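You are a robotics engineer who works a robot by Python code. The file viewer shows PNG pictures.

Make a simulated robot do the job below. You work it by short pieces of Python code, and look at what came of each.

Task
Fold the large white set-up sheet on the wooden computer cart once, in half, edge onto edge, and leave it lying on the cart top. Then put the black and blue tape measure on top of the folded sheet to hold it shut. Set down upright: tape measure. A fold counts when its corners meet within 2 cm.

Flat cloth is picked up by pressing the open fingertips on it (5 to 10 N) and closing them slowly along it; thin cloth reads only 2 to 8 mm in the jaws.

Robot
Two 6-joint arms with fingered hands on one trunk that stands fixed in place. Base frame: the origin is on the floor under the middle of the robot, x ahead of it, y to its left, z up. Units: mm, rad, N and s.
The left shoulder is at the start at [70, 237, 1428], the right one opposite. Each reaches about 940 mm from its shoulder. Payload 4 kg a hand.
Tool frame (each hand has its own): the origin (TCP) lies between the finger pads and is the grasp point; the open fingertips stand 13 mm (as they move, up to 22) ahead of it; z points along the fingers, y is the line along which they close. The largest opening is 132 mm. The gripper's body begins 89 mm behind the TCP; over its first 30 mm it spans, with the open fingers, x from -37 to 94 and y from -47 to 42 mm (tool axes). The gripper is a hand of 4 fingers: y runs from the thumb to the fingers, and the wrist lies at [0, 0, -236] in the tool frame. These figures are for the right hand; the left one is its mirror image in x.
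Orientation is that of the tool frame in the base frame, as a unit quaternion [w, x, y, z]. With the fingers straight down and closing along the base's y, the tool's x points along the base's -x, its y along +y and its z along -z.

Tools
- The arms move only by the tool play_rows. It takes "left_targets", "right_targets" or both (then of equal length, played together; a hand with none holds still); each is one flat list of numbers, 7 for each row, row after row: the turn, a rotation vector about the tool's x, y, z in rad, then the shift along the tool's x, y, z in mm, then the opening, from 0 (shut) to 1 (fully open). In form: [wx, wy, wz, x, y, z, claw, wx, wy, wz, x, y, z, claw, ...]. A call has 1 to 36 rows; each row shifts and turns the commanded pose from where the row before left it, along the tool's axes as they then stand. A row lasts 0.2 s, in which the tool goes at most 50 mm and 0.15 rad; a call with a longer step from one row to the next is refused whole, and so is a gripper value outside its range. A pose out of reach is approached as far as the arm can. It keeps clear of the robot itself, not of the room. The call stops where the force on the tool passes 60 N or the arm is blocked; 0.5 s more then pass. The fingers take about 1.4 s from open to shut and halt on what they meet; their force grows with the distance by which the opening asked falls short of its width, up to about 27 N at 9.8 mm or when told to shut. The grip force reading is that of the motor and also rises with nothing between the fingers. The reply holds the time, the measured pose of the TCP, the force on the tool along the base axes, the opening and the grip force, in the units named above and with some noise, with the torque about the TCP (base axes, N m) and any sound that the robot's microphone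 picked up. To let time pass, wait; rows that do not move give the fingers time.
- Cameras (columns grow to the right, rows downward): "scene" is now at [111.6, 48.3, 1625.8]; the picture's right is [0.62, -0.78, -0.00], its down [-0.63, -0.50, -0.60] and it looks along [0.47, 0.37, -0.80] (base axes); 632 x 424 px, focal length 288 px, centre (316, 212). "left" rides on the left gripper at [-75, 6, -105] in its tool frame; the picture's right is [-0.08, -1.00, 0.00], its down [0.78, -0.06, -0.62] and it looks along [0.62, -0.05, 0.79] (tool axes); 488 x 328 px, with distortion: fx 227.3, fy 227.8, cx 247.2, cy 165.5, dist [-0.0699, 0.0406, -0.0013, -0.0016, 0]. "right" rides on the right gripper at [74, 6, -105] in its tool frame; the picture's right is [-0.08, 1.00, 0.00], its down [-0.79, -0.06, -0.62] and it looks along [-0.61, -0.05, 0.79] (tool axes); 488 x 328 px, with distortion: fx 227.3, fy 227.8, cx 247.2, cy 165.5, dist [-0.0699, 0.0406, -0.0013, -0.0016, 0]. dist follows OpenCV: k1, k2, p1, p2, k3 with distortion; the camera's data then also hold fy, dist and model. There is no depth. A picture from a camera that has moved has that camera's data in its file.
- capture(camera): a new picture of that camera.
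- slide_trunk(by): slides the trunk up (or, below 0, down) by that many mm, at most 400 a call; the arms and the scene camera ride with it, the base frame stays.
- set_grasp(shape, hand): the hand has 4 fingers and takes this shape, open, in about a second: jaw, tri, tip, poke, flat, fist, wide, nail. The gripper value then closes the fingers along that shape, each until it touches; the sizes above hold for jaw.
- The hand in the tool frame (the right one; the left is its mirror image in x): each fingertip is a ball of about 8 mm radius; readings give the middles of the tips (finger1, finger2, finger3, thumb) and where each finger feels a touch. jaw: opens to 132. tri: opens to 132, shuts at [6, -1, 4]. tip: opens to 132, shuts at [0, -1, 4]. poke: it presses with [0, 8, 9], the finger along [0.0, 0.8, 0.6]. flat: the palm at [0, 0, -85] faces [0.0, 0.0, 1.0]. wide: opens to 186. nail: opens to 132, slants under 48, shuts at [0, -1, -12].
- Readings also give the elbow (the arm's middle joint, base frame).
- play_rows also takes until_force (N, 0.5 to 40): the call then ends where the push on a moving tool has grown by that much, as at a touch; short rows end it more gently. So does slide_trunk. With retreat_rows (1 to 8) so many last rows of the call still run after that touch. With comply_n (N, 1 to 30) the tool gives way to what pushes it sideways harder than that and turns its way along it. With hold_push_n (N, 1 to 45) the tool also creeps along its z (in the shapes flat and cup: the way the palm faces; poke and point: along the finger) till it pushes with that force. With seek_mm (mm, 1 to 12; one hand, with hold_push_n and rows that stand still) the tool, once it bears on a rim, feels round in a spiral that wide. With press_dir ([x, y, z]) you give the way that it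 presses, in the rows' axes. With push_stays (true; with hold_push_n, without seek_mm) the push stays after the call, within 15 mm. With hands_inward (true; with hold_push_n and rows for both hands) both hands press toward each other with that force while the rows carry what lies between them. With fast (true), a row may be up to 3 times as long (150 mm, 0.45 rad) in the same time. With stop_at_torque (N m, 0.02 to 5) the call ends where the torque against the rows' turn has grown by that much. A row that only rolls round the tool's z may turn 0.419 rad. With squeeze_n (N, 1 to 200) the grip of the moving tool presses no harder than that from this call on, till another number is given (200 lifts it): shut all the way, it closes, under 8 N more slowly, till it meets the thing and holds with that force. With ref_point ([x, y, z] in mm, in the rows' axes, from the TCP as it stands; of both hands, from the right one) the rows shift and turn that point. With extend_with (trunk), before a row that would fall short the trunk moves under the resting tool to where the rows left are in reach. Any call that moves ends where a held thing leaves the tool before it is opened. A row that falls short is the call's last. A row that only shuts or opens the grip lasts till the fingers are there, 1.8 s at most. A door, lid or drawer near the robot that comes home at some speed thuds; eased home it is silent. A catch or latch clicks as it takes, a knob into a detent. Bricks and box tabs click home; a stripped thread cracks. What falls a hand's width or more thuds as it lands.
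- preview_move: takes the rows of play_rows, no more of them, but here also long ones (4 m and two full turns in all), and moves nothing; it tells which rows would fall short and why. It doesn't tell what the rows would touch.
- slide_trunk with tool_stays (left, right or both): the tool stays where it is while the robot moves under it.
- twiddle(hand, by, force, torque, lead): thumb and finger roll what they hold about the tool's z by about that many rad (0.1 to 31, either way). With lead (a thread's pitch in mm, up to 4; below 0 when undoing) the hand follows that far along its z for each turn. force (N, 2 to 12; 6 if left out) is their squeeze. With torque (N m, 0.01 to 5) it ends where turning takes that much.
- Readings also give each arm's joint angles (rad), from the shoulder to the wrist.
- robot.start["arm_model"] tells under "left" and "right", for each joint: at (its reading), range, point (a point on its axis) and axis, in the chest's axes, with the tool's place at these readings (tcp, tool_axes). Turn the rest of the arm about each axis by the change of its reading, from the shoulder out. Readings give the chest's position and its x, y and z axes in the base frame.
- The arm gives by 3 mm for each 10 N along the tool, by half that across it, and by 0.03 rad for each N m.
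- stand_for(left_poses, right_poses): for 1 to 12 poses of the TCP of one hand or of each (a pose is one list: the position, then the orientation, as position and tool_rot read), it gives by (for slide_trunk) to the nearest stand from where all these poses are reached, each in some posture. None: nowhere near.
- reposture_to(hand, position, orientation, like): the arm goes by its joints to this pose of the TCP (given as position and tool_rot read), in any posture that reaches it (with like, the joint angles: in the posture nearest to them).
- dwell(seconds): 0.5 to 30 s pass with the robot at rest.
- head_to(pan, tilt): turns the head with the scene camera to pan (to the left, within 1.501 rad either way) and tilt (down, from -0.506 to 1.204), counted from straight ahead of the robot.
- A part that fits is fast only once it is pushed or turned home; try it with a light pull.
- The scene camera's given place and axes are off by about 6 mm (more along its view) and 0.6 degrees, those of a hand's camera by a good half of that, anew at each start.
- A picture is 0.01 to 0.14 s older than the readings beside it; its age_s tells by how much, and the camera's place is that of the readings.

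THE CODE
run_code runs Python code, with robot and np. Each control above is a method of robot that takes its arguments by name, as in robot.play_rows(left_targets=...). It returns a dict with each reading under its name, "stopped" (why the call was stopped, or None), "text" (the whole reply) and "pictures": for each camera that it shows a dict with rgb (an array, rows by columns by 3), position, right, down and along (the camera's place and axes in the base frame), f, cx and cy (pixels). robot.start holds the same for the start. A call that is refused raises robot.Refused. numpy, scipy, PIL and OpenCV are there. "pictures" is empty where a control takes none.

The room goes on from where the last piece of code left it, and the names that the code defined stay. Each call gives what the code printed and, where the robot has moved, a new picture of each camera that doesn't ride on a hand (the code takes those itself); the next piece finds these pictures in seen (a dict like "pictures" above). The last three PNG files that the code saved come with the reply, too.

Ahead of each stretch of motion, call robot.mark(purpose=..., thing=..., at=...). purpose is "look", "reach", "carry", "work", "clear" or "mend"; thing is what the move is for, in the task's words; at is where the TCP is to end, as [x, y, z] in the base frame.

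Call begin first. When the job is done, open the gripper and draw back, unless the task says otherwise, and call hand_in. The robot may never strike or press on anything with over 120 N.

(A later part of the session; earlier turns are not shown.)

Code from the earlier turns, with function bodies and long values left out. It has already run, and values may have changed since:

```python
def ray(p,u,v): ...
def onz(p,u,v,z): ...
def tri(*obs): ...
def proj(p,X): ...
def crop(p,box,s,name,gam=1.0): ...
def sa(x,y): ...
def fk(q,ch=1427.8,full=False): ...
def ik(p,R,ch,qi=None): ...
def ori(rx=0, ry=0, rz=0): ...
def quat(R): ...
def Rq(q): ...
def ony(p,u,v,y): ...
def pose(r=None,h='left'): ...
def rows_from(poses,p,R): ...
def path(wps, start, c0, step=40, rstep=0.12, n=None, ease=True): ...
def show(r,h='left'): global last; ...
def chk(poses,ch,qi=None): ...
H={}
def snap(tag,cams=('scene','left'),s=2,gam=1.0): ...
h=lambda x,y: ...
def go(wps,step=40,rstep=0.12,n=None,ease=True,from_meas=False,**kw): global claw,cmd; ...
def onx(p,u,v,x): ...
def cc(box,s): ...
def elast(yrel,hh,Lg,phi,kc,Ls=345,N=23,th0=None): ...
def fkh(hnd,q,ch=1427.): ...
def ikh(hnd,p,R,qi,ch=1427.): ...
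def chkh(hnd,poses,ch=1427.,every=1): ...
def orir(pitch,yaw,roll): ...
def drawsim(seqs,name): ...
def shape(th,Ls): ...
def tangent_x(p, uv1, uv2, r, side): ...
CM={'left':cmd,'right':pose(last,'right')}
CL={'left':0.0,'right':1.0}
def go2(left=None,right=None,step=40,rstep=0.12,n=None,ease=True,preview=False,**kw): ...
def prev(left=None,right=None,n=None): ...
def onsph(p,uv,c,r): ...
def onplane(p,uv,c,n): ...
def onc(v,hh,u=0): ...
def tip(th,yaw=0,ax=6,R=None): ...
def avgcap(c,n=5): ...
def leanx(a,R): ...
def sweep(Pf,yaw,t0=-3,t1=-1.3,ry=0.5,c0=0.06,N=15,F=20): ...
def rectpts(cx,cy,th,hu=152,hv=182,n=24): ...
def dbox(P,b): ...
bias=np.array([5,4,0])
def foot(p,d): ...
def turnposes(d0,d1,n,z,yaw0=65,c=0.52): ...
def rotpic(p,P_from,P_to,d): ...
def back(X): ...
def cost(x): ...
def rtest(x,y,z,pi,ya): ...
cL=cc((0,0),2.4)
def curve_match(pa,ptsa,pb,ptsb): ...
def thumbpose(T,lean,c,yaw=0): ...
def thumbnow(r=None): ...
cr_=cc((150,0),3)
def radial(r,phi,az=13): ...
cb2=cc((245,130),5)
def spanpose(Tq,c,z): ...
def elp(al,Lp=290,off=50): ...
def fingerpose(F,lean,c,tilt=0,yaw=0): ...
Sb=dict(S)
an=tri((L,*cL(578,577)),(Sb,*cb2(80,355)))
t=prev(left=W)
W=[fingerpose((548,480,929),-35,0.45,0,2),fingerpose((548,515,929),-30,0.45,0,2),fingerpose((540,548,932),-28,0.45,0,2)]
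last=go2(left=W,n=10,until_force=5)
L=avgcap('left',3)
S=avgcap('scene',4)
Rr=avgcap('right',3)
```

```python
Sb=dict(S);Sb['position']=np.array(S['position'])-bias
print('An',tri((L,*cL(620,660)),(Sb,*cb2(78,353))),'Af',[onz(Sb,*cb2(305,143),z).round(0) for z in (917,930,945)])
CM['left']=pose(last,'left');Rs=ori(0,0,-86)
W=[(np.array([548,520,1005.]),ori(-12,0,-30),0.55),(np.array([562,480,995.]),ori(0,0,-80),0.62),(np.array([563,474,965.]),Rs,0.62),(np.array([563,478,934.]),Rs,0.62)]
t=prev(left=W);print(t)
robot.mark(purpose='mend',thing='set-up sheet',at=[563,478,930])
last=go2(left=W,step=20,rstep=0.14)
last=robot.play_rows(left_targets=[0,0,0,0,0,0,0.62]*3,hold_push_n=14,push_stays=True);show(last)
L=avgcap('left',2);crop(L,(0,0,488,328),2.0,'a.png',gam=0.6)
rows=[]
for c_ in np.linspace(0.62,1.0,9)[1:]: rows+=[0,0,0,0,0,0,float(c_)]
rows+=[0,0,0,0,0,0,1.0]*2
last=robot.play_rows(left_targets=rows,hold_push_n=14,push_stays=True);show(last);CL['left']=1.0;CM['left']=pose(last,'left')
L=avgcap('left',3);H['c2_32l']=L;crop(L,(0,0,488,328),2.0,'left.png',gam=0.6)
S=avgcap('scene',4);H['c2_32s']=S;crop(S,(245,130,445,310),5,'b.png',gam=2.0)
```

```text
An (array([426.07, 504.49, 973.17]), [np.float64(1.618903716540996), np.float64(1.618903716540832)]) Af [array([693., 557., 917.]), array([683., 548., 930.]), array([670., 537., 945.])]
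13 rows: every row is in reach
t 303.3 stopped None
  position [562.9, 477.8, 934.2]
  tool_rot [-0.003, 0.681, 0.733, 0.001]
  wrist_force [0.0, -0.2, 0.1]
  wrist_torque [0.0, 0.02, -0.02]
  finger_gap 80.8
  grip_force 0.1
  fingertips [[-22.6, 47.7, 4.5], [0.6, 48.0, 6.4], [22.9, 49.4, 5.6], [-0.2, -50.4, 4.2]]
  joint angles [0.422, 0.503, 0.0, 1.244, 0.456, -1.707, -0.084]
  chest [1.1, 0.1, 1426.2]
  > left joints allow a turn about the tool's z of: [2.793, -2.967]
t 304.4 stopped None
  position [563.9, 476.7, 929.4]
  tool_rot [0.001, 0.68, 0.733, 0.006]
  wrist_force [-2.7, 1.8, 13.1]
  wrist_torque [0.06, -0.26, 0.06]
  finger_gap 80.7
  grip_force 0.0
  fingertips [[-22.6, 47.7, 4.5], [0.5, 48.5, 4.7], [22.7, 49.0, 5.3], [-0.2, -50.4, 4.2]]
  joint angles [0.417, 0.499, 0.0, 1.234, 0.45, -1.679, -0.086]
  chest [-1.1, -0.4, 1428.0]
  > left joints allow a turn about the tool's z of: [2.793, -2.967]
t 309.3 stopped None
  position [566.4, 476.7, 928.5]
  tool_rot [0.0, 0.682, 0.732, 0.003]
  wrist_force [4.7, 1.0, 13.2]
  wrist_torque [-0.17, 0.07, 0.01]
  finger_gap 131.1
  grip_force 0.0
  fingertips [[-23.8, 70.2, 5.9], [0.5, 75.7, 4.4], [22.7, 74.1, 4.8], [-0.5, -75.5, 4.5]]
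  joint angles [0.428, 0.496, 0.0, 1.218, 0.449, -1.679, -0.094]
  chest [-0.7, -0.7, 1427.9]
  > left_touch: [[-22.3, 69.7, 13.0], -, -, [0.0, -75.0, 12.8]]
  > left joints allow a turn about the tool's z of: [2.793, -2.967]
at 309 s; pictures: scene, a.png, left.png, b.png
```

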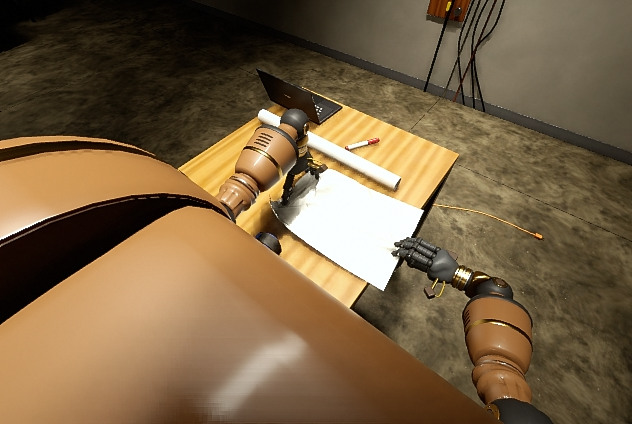

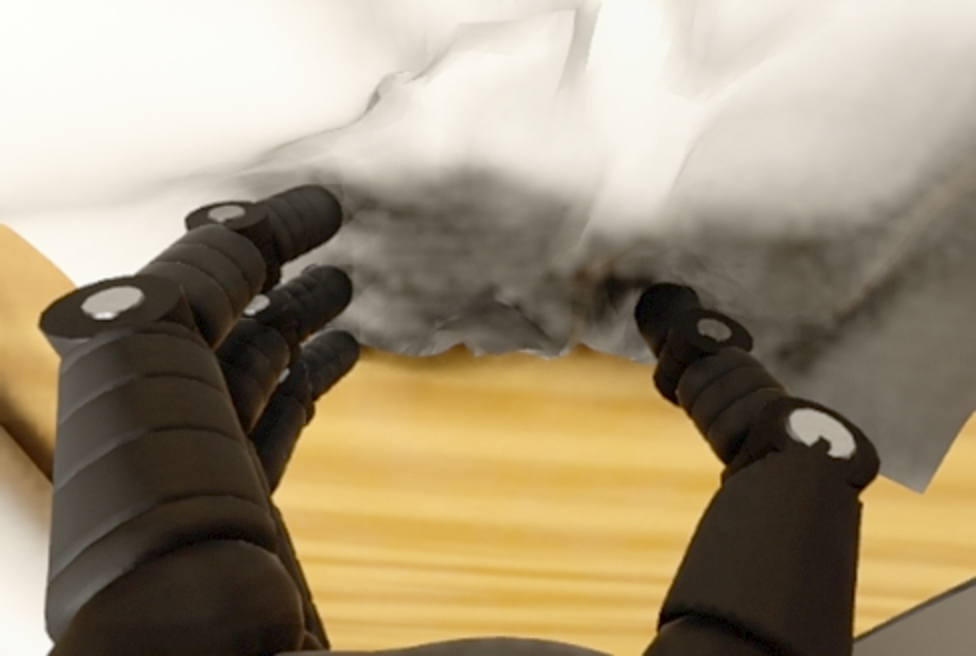

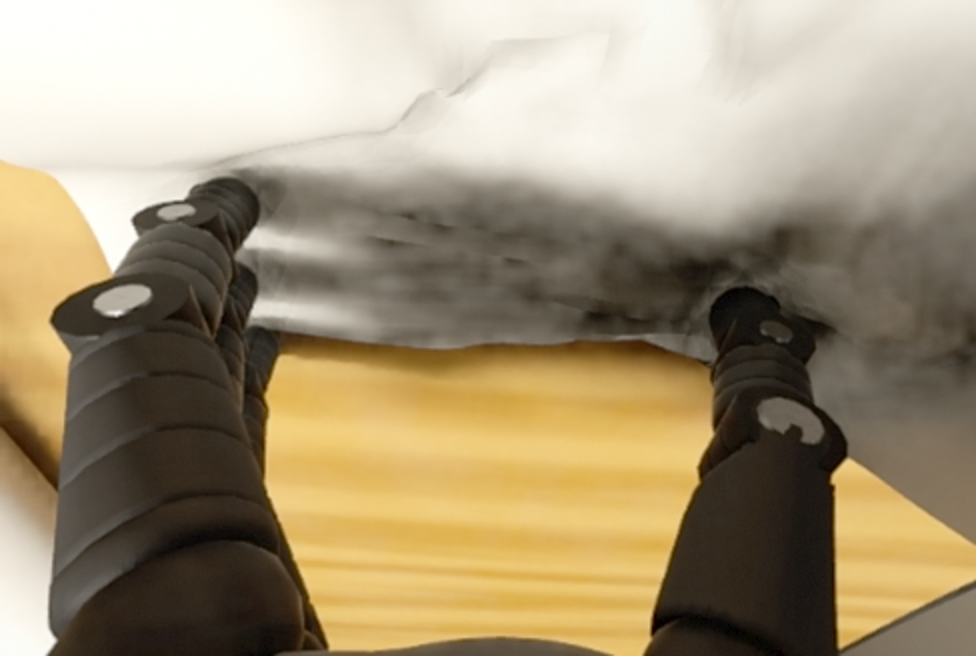

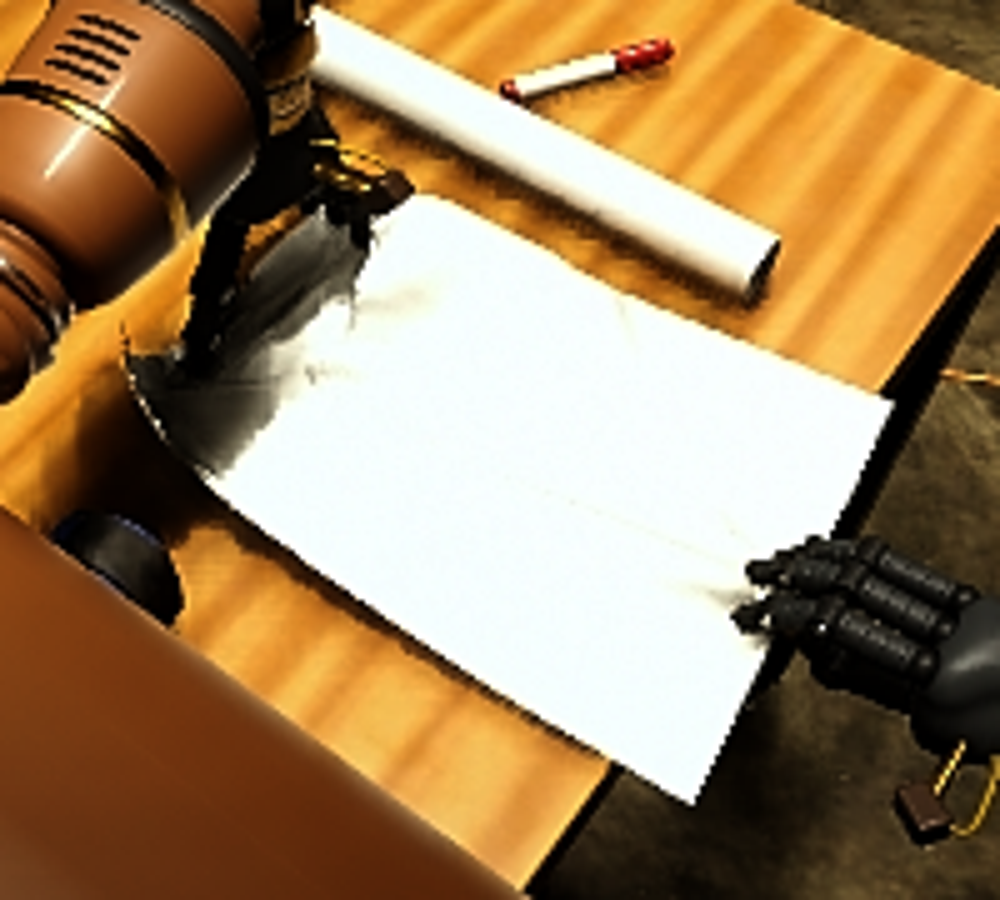

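```python
p0,R0=CM['left']
last=go2(left=[(p0+[0,0,40],R0,1.0)],n=4)
CM['left']=pose(last,'left');p0,R0=CM['left']
W=[(np.array([562,500,1025.]),ori(-4,0,-70),0.9),(np.array([555,525,1025.]),ori(-14,0,-30),0.65),fingerpose((550,572,985),-22,0.45,0,2)]
print(prev(left=W))
robot.mark(purpose='reach',thing='set-up sheet',at=[550,460,950])
last=go2(left=W,step=28,rstep=0.14)
CM['left']=pose(last,'left')
L=avgcap('left',4);H['c2_33l']=L;crop(L,(0,0,488,328),2.4,'left.png',gam=1.2)
S=avgcap('scene',6);H['c2_33s']=S;crop(S,(245,130,445,310),5,'b.png',gam=2.0)
Rr=avgcap('right',3);H['c2_33r']=Rr;crop(Rr,(150,0,488,250),3,'right.png',gam=1.8)
```

```text
t 310.7 stopped None
  position [563.0, 476.4, 959.5]
  tool_rot [-0.001, 0.682, 0.732, 0.0]
  wrist_force [-0.4, -0.2, -0.2]
  wrist_torque [-0.01, -0.02, 0.0]
  finger_gap 131.3
  grip_force 0.0
  fingertips [[-22.8, 73.8, 4.5], [-0.1, 74.8, 5.1], [22.7, 74.1, 4.8], [-0.5, -75.5, 4.5]]
  joint angles [0.429, 0.524, 0.0, 1.304, 0.48, -1.768, -0.063]
  chest [-1.2, 0.2, 1427.5]
  > left joints allow a turn about the tool's z of: [2.793, -2.967]
12 rows: every row is in reach
t 314.1 stopped None
  position [550.5, 539.4, 1005.8]
  tool_rot [0.002, -0.019, 0.982, -0.189]
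  wrist_force [-0.7, 0.3, 0.3]
  wrist_torque [0.01, 0.02, 0.0]
  finger_gap 59.0
  grip_force 0.1
  fingertips [[-22.8, 38.6, 4.8], [0.2, 39.3, 4.6], [23.3, 38.0, 4.9], [0.0, -38.6, 2.5]]
  joint angles [0.571, 0.738, 0.0, 0.962, 0.969, -1.787, 1.265]
  chest [-1.1, 0.4, 1427.5]
  > left joints allow a turn about the tool's z of: [4.189, -1.745]
at 314 s; pictures: scene, left.png, b.png, right.png
```

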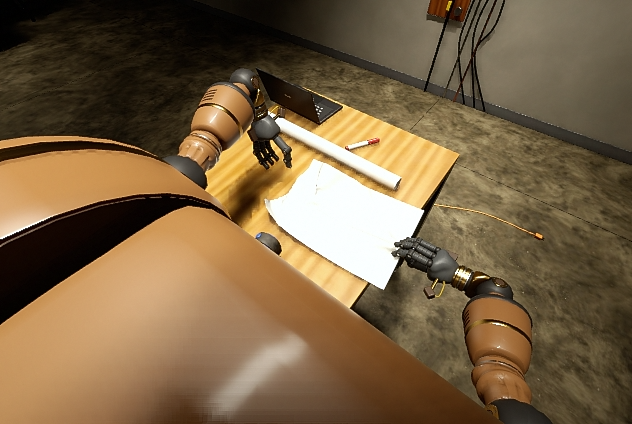

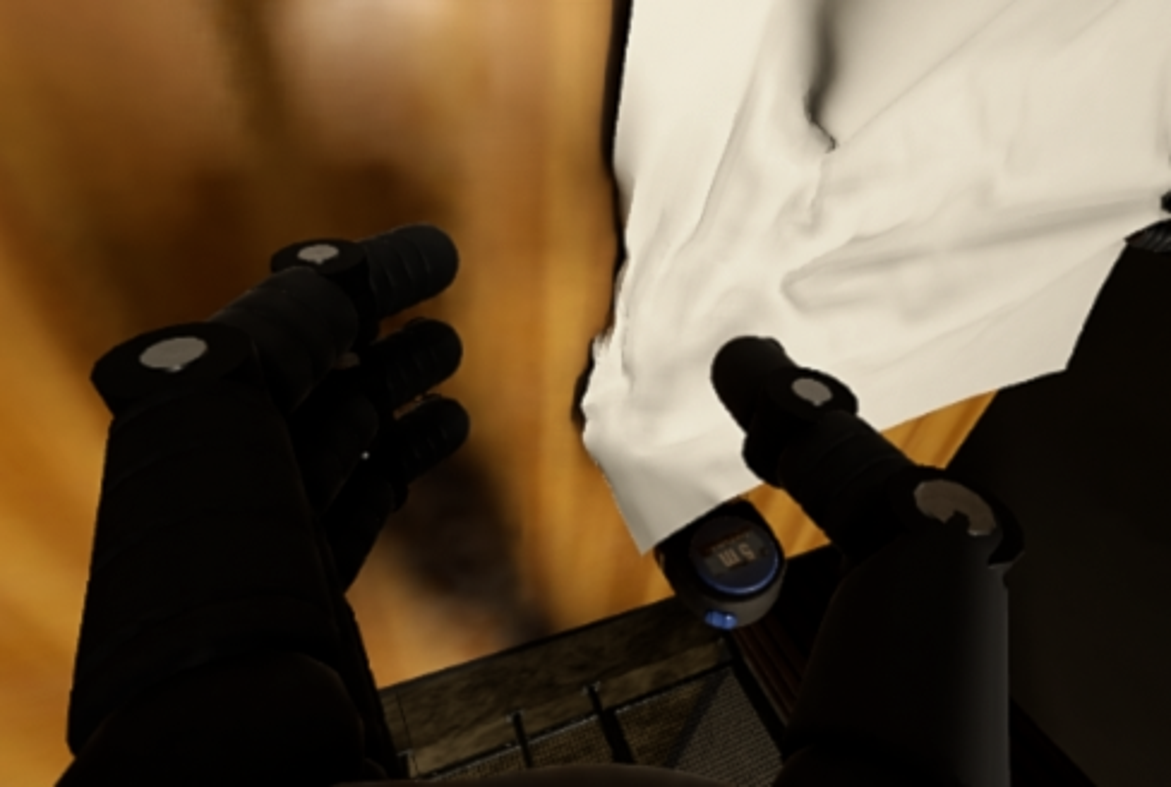

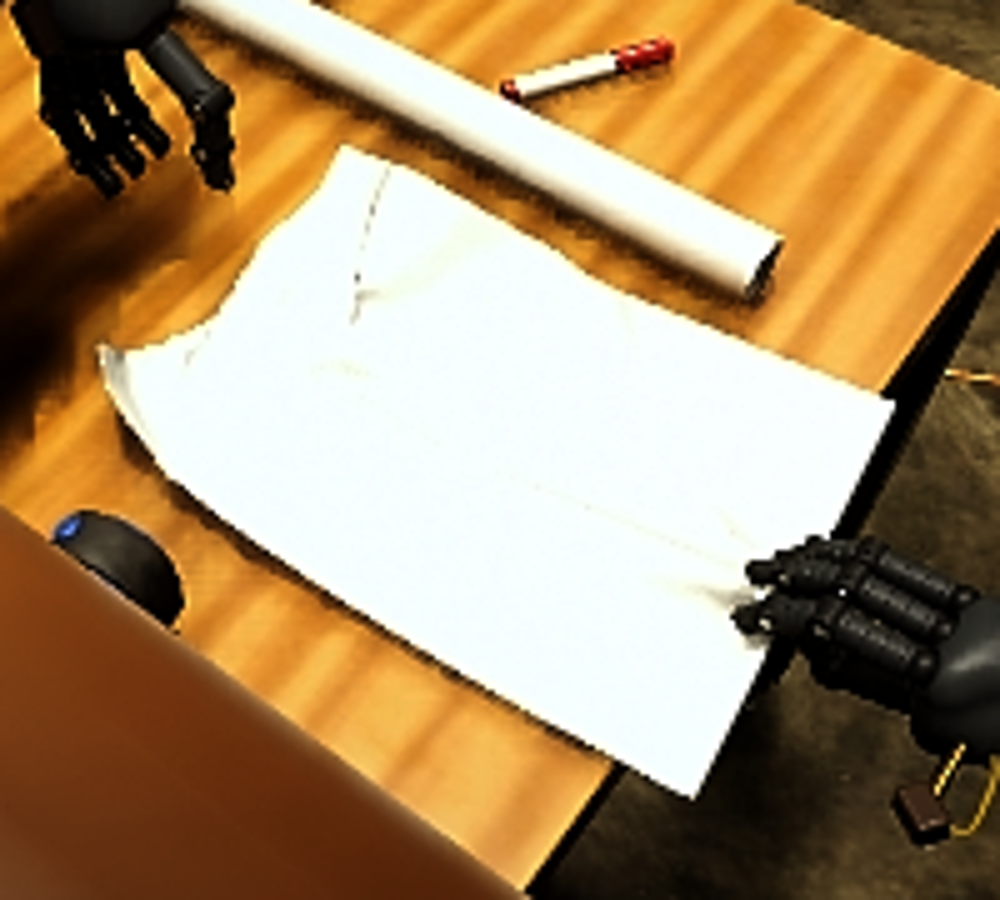

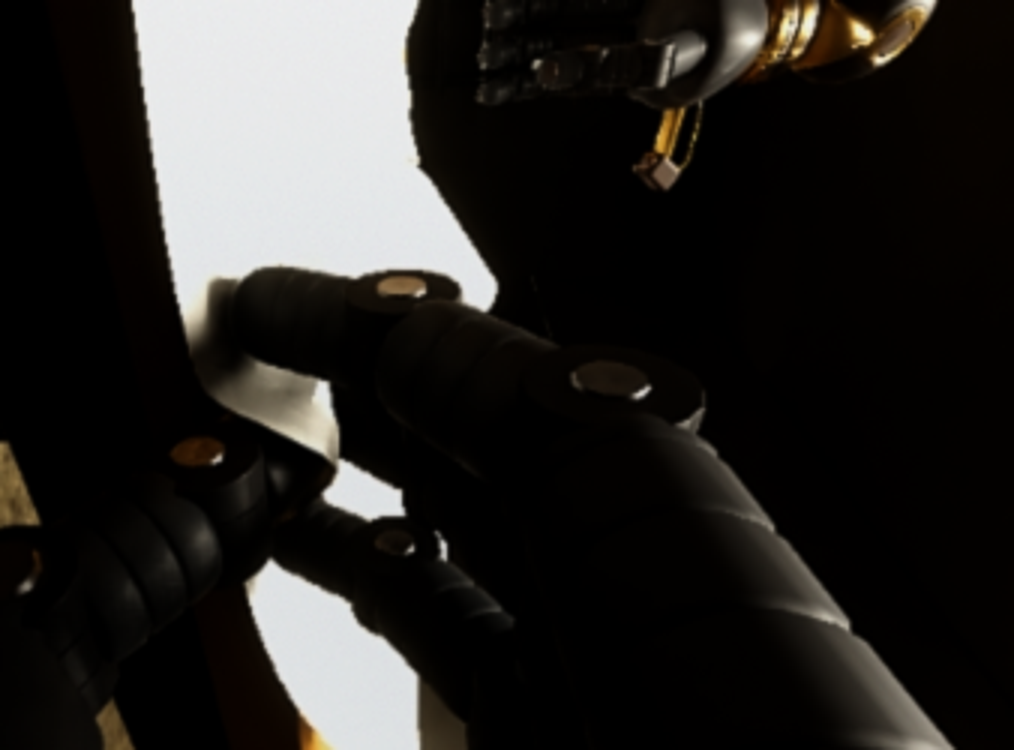

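```python
Sb=dict(S);Sb['position']=np.array(S['position'])-bias
print('An',tri((L,*cL(641,555)),(Sb,*cb2(102,347))))
print('apex',tri((L,*cL(833,148)),(Sb,*cb2(357,298))), tri((Rr,*cr_(420,163)),(Sb,*cb2(357,298))))
print('crest end',tri((Rr,*cr_(497,290)),(Sb,*cb2(390,165))),tri((Rr,*cr_(497,290)),(Sb,*cb2(415,170))))
print('Af',[onz(Sb,*cb2(343,145),z).round(0) for z in (917,930,945)])
print('edge',[onz(L,*cL(*p),923).round(0) for p in [(632,0),(614,160),(622,260),(597,345),(584,430)]])
print('far edge',[onz(Sb,*cb2(*p),925).round(0) for p in [(545,245),(590,275),(895,403)]])
crop(S,(290,145,370,215),12,'a.png',gam=5)
```

```text
An (array([432.91, 493.49, 981.56]), [np.float64(0.8755196506035786), np.float64(0.875519650603617)])
apex (array([587.02, 423.47, 938.22]), [np.float64(1.784093308445621), np.float64(1.7840933084457251)]) (array([577.06, 419.85, 945.33]), [np.float64(2.6450860734775508), np.float64(2.6450860734775223)])
crest end (array([653.72, 447.14, 992.52]), [np.float64(4.3844443193816405), np.float64(4.384444319381461)]) (array([652.65, 431.72, 993.58]), [np.float64(0.8867414378257262), np.float64(0.8867414378256656)])
Af [array([709., 535., 917.]), array([698., 526., 930.]), array([685., 515., 945.])]
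edge [array([624., 503., 923.]), array([578., 503., 923.]), array([541., 494., 923.]), array([503., 500., 923.]), array([456., 501., 923.])]
far edge [array([710., 362., 925.]), array([705., 324., 925.]), array([732., 119., 925.])]
at 314 s; pictures: a.png
```

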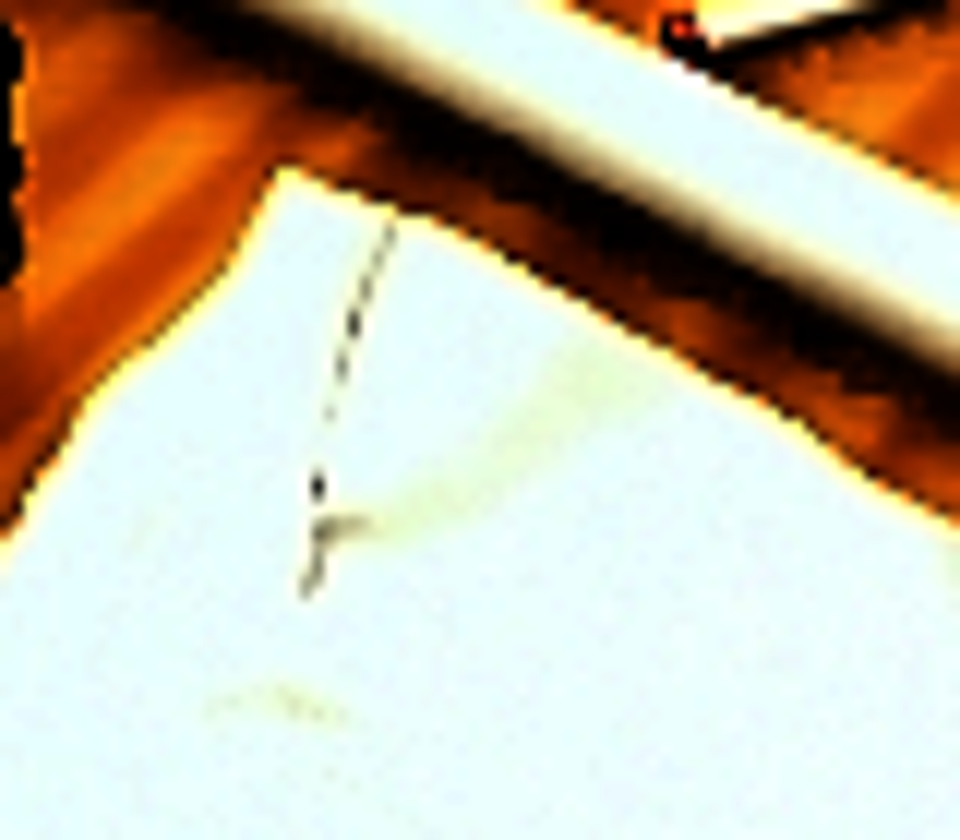

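```python
Rs=ori(0,0,4)
W=[(np.array([610,480,1030.]),ori(-8,3,3),0.66),(np.array([643,441,1010.]),Rs,0.7),(np.array([645,440,965.]),Rs,0.7),(np.array([645,440,935.]),Rs,0.7)]
t=prev(left=W);print(t)
robot.mark(purpose='mend',thing='set-up sheet',at=[645,440,930])
last=go2(left=W,step=20,rstep=0.12)
L=avgcap('left',2);crop(L,(0,0,488,328),2.0,'a.png',gam=0.9)
S=avgcap('scene',4);crop(S,(245,130,445,310),5,'b.png',gam=2.0)
```

```text
5 rows: every row is in reach
t 317.1 stopped None
  position [645.0, 439.4, 933.5]
  tool_rot [0.0, -0.035, 0.999, -0.001]
  wrist_force [-0.6, -0.2, 1.2]
  wrist_torque [-0.01, 0.01, -0.01]
  finger_gap 91.4
  grip_force 0.0
  fingertips [[-23.2, 54.4, 5.2], [-0.2, 54.2, 6.0], [23.3, 54.2, 5.1], [0.2, -55.3, 3.7]]
  joint angles [0.707, 0.344, 0.0, 0.864, 0.26, -1.6, 1.422]
  chest [-0.9, 0.3, 1427.5]
  > left joints allow a turn about the tool's z of: [4.363, -1.571]
at 318 s; pictures: scene, a.png, b.png
```

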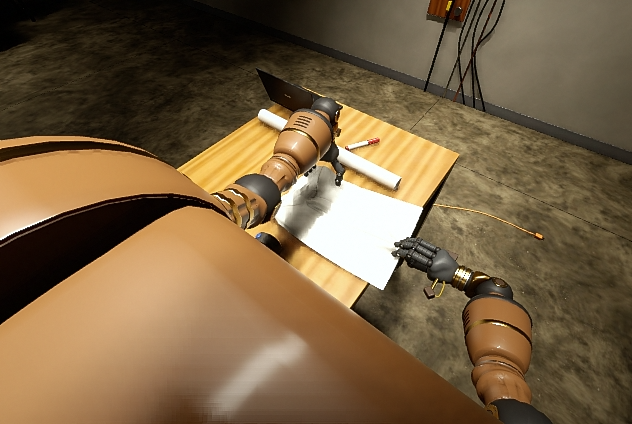

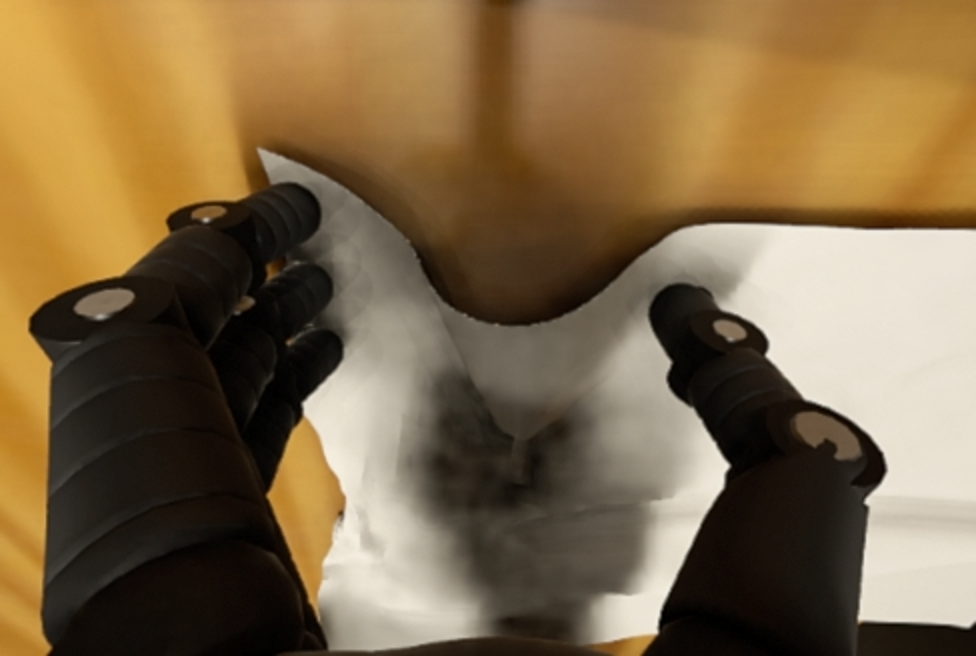

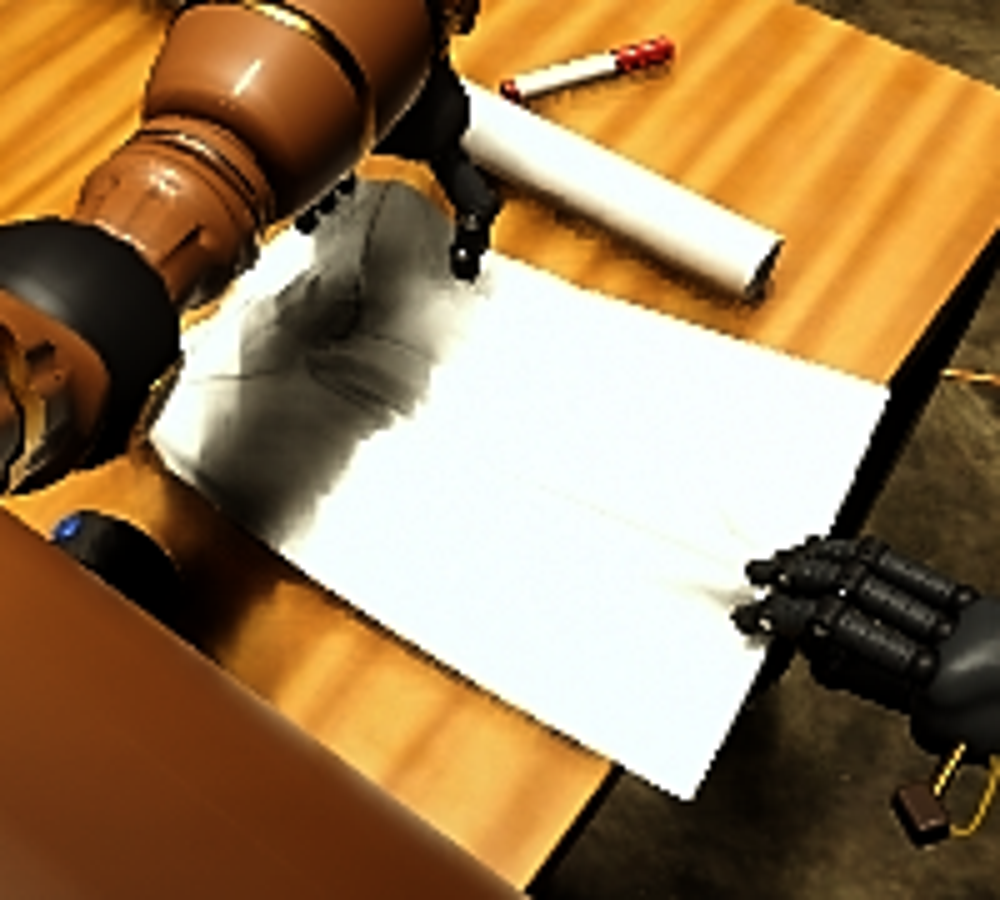

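```python
last=robot.play_rows(left_targets=[0,0,0,0,0,0,0.7]*3,hold_push_n=12,push_stays=True)
CM['left']=pose(last,'left');p1,R1=CM['left'];yh=R1[:,1].copy()
PP=[(p1+yh*66*(c_-0.7),R1,float(c_)) for c_ in np.linspace(0.7,1.0,9)[1:]];PP+=[PP[-1]]*2
last=robot.play_rows(left_targets=rows_from(PP,p1,R1),hold_push_n=12,push_stays=True);show(last);CL['left']=1.0;CM['left']=pose(last,'left');show(last,'right')
L=avgcap('left',2);H['c2_34l']=L;crop(L,(0,0,488,328),2.0,'a.png',gam=0.9)
S=avgcap('scene',4);crop(S,(245,130,445,310),5,'b.png',gam=2.0)
```

```text
t 321.2 stopped None
  position [644.9, 457.9, 926.6]
  tool_rot [0.004, -0.034, 0.999, 0.0]
  wrist_force [-0.9, -2.6, 9.1]
  wrist_torque [0.08, -0.01, 0.02]
  finger_gap 131.8
  grip_force 0.0
  fingertips [[-22.7, 74.7, 5.1], [-0.5, 73.9, 5.2], [23.3, 77.3, 4.2], [-0.3, -79.3, 2.1]]
  joint angles [0.73, 0.365, 0.0, 0.789, 0.272, -1.548, 1.384]
  chest [0.1, -1.0, 1428.0]
  > left_touch: [[-22.8, 74.9, 11.0], [0.1, 73.9, 10.6], [23.1, 76.7, 11.3], [-0.8, -78.3, 11.0]]
  > left joints allow a turn about the tool's z of: [4.363, -1.571]
t 321.2 stopped None
  position [560.5, 113.5, 927.0]
  tool_rot [0.001, 0.0, 0.765, 0.644]
  wrist_force [1.5, 3.0, 0.4]
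  wrist_torque [0.02, 0.02, -0.04]
  finger_gap 0.1
  grip_force 6.7
  fingertips [[23.2, -2.4, 3.1], [-0.4, 8.7, 8.8], [-22.7, -3.3, 4.3], [-0.6, -4.9, 2.7]]
  joint angles [0.487, -0.183, 0.0, 0.668, 1.297, -1.36, -1.948]
  chest [0.1, -1.0, 1428.0]
  > left_touch: [[-22.8, 74.9, 11.0], [0.1, 73.9, 10.6], [23.1, 76.7, 11.3], [-0.8, -78.3, 11.0]]
  > left joints allow a turn about the tool's z of: [4.363, -1.571]
at 321 s; pictures: scene, a.png, b.png
```

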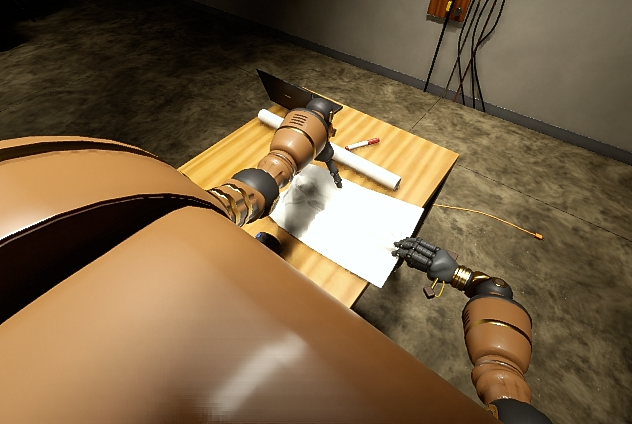

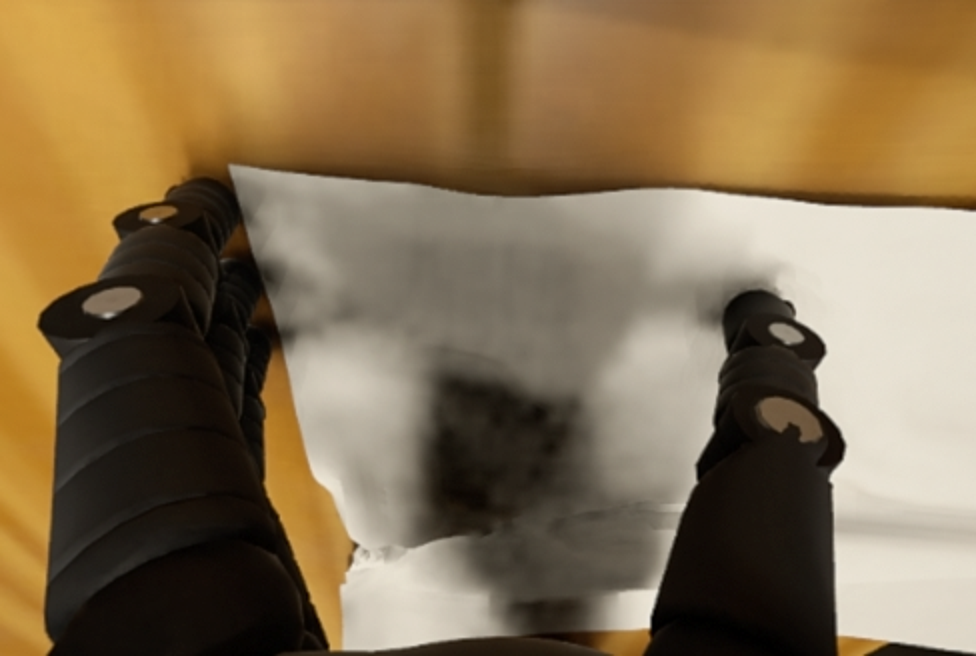

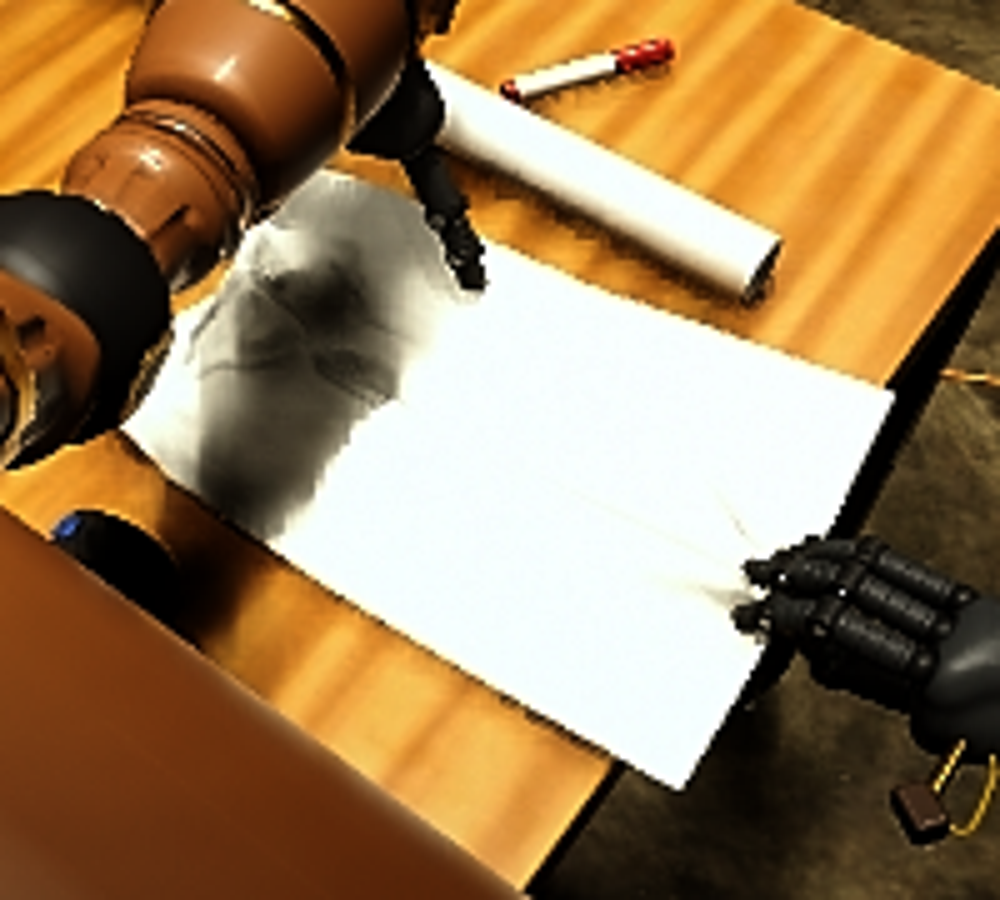

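```python
p0,R0=CM['left']
last=go2(left=[(p0+[0,0,42],R0,1.0)],n=4)
CM['left']=pose(last,'left')
W=[(np.array([600,500,1010.]),ori(-10,0,3),0.7),fingerpose((545,572,980),-22,0.45,0,2)]
print(prev(left=W))
robot.mark(purpose='reach',thing='set-up sheet',at=[550,460,950])
last=go2(left=W,step=24,rstep=0.12)
CM['left']=pose(last,'left')
L=avgcap('left',4);H['c2_35l']=L;crop(L,(0,0,488,328),2.4,'left.png',gam=1.2)
S=avgcap('scene',6);H['c2_35s']=S;crop(S,(245,130,445,310),5,'b.png',gam=2.0)
Rr=avgcap('right',3);H['c2_35r']=Rr;crop(Rr,(150,0,488,250),3,'right.png',gam=1.8)
```

```text
t 322.6 stopped None
  position [643.0, 459.6, 963.4]
  tool_rot [0.004, -0.034, 0.999, -0.001]
  wrist_force [-0.3, 0.6, 0.1]
  wrist_torque [0.0, 0.02, -0.01]
  finger_gap 131.5
  grip_force 0.1
  fingertips [[-23.9, 74.2, 5.5], [0.1, 74.3, 5.7], [23.1, 74.5, 4.0], [0.5, -75.5, 4.1]]
  joint angles [0.712, 0.389, 0.0, 0.922, 0.297, -1.662, 1.407]
  chest [-0.1, 0.4, 1425.6]
  > left joints allow a turn about the tool's z of: [4.363, -1.571]
4 rows: every row is in reach
t 324.8 stopped None
  position [547.8, 538.4, 999.8]
  tool_rot [0.002, -0.02, 0.982, -0.188]
  wrist_force [0.2, 0.3, 0.2]
  wrist_torque [0.04, -0.04, -0.03]
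  finger_gap 62.5
  grip_force 1.2
  fingertips [[-22.0, 36.4, 5.0], [-0.6, 37.4, 5.4], [23.2, 36.5, 5.0], [-0.2, -42.8, 4.0]]
  joint angles [0.55, 0.742, 0.0, 0.972, 0.977, -1.775, 1.271]
  chest [0.1, 0.3, 1425.6]
  > left joints allow a turn about the tool's z of: [4.189, -1.745]
at 325 s; pictures: scene, left.png, b.png, right.png
```

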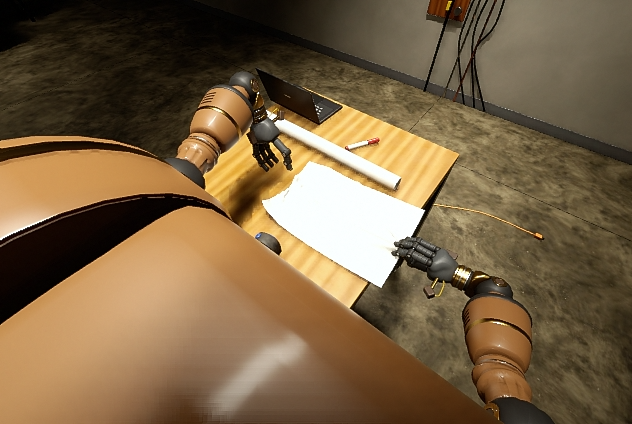

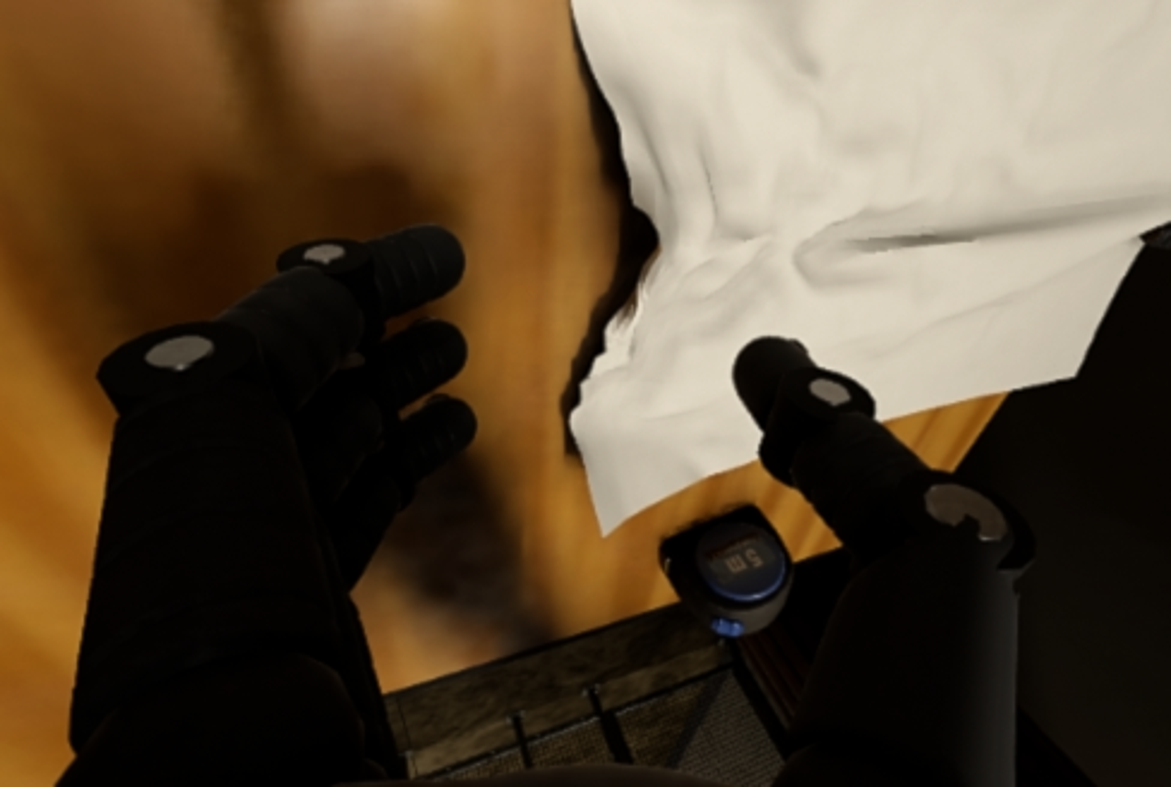

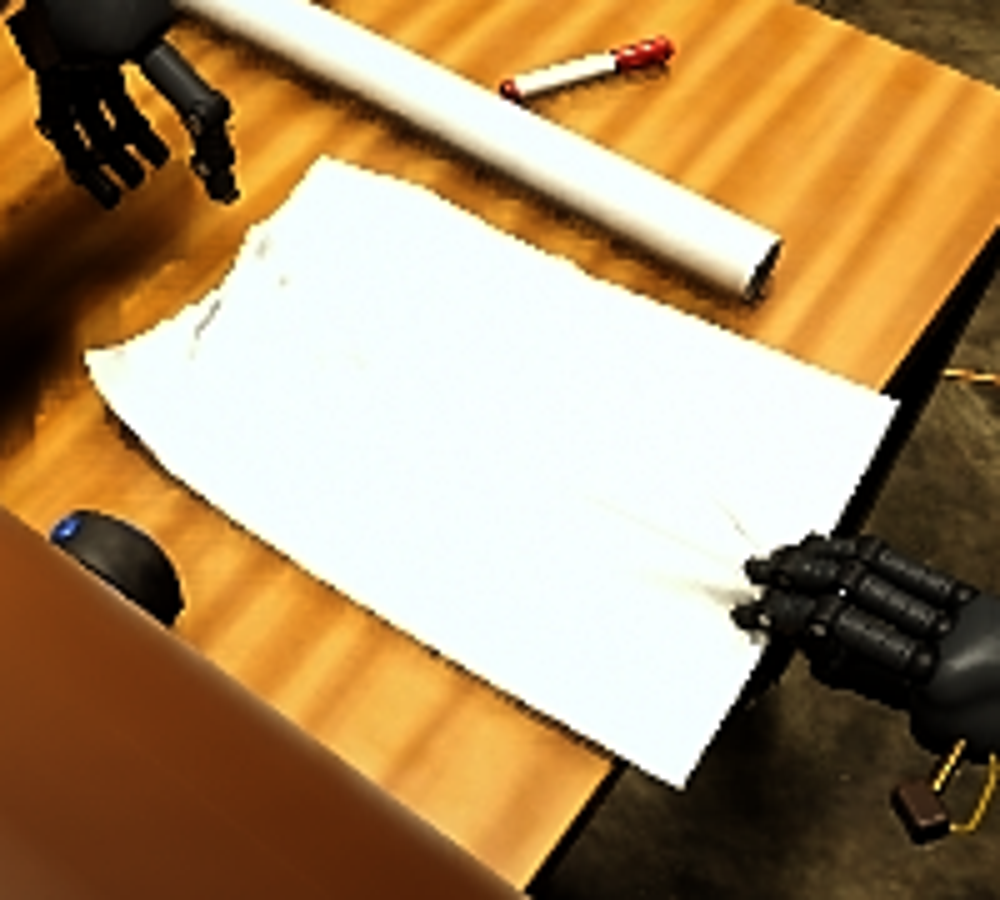

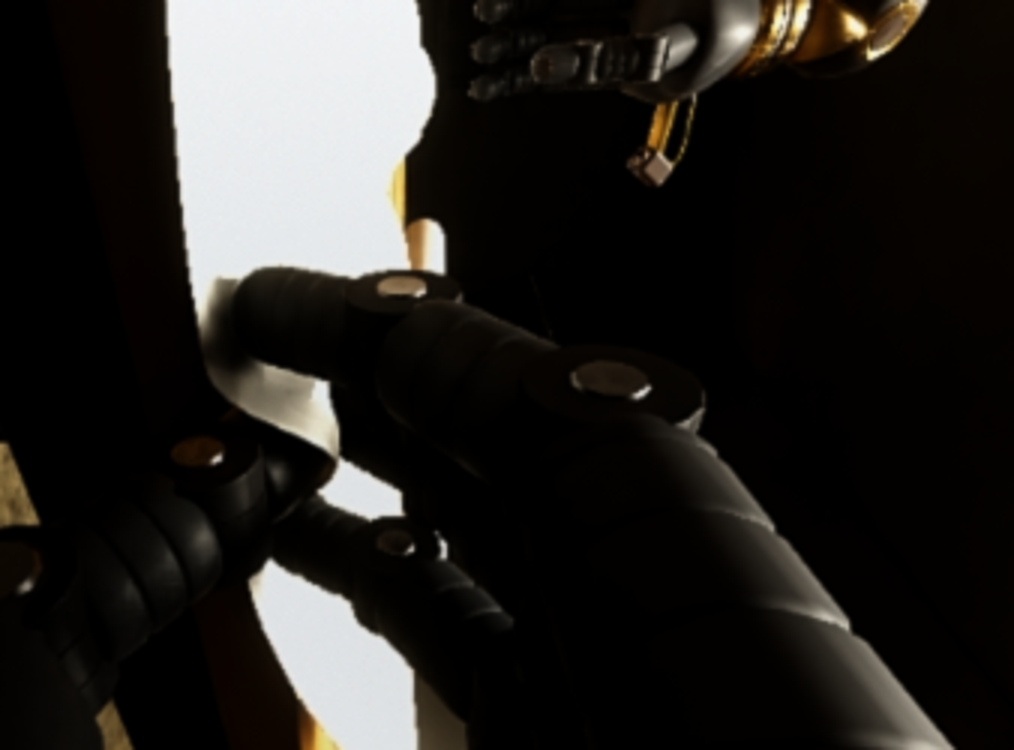

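```python
Sb=dict(S);Sb['position']=np.array(S['position'])-bias
print('An',tri((L,*cL(604,537)),(Sb,*cb2(85,353))))
print('Bn',tri((L,*cL(1077,377)),(Sb,*cb2(683,788))))
print('Af',[onz(Sb,*cb2(323,156),z).round(0) for z in (917,930,945)],'Bf',[onz(Sb,*cb2(900,402),z).round(0) for z in (917,930,945)])
pts=[cL(569,420),cL(590,378),cL(606,340),cL(635,298),cL(658,245),cL(648,217),cL(632,200),cL(620,130),cL(595,80),cL(572,10)]
curve_match(L,pts,Sb,[cb2(85,353),cb2(120,347),cb2(170,320),cb2(218,285),cb2(232,262),cb2(248,230),cb2(280,208),cb2(323,156)])
print('with R');curve_match(L,pts[2:],Rr,[cr_(416,0),cr_(420,40),cr_(437,85),cr_(428,125),cr_(410,152),cr_(388,190),cr_(398,215)])
```

```text
An (array([433.26, 507.53, 964.35]), [np.float64(1.2879315316174882), np.float64(1.2879315316175304)])
Bn (array([432.23,  93.93, 931.28]), [np.float64(1.3821942641875562), np.float64(1.3821942641874252)])
Af [array([691., 538., 917.]), array([680., 529., 930.]), array([668., 519., 945.])] Bf [array([742., 118., 917.]), array([730., 116., 930.]), array([717., 115., 945.])]
[476. 515. 932.] 0.1 19
[498. 508. 934.] 0.5 28
[515. 505. 935.] 0.3 35
[535. 499. 940.] 0.4 43
[560. 501. 953.] 0.0 65
[568. 505. 950.] 0.1 68
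[571. 508. 945.] 0.1 68
[590. 514. 943.] 0.3 78
[601. 519. 934.] 0.1 80
[616. 524. 925.] 0.2 84
with R
[519. 508. 941.] 0.0 9
[539. 503. 948.] 0.1 23
[559. 500. 951.] 0.0 36
[567. 504. 949.] 0.1 41
[572. 510. 948.] 0.2 43
[589. 511. 937.] 0.3 59
[601. 518. 930.] 0.2 66
[616. 523. 921.] 0.1 74
at 325 s; pictures: none, as the robot has not moved
```

```python
def fingernow(r=None,i=1):
    r=r or last;p,R=pose(r,'left');return p+R@np.array(r['left_fingertips'][i])
W=[fingerpose((556,552,938),-26,0.45,0,3),fingerpose((556,528,927),-29,0.45,0,3),fingerpose((557,503,926),-32,0.45,0,3)]
t=prev(left=W);print(t)
if 'every row' in t:
    last=go2(left=W,step=14,rstep=0.08)
    print([fingernow(i=i).round(0) for i in range(4)])
    L=avgcap('left',3);H['c2_36l']=L;crop(L,(0,0,488,328),2.4,'left.png',gam=0.9)
    S=avgcap('scene',4);H['c2_36s']=S;crop(S,(255,145,345,225),10,'b.png',gam=1.5)
```

```text
2 rows: every row is in reach
t 327.3 stopped None
  position [558.8, 472.9, 949.1]
  tool_rot [0.006, -0.021, 0.96, -0.278]
  wrist_force [0.3, 0.2, -0.1]
  wrist_torque [-0.03, -0.01, 0.01]
  finger_gap 59.4
  grip_force 0.1
  fingertips [[-22.0, 36.4, 5.0], [-0.6, 37.4, 5.4], [23.2, 36.5, 5.0], [-0.5, -39.6, 3.8]]
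  joint angles [0.553, 0.635, 0.0, 0.843, 1.059, -1.707, 1.225]
  chest [-0.2, 0.5, 1425.6]
  > left joints allow a turn about the tool's z of: [4.189, -1.745]
[array([580., 502., 925.]), array([558., 502., 925.]), array([534., 500., 925.]), array([561., 437., 967.])]
at 327 s; pictures: scene, left.png, b.png
```

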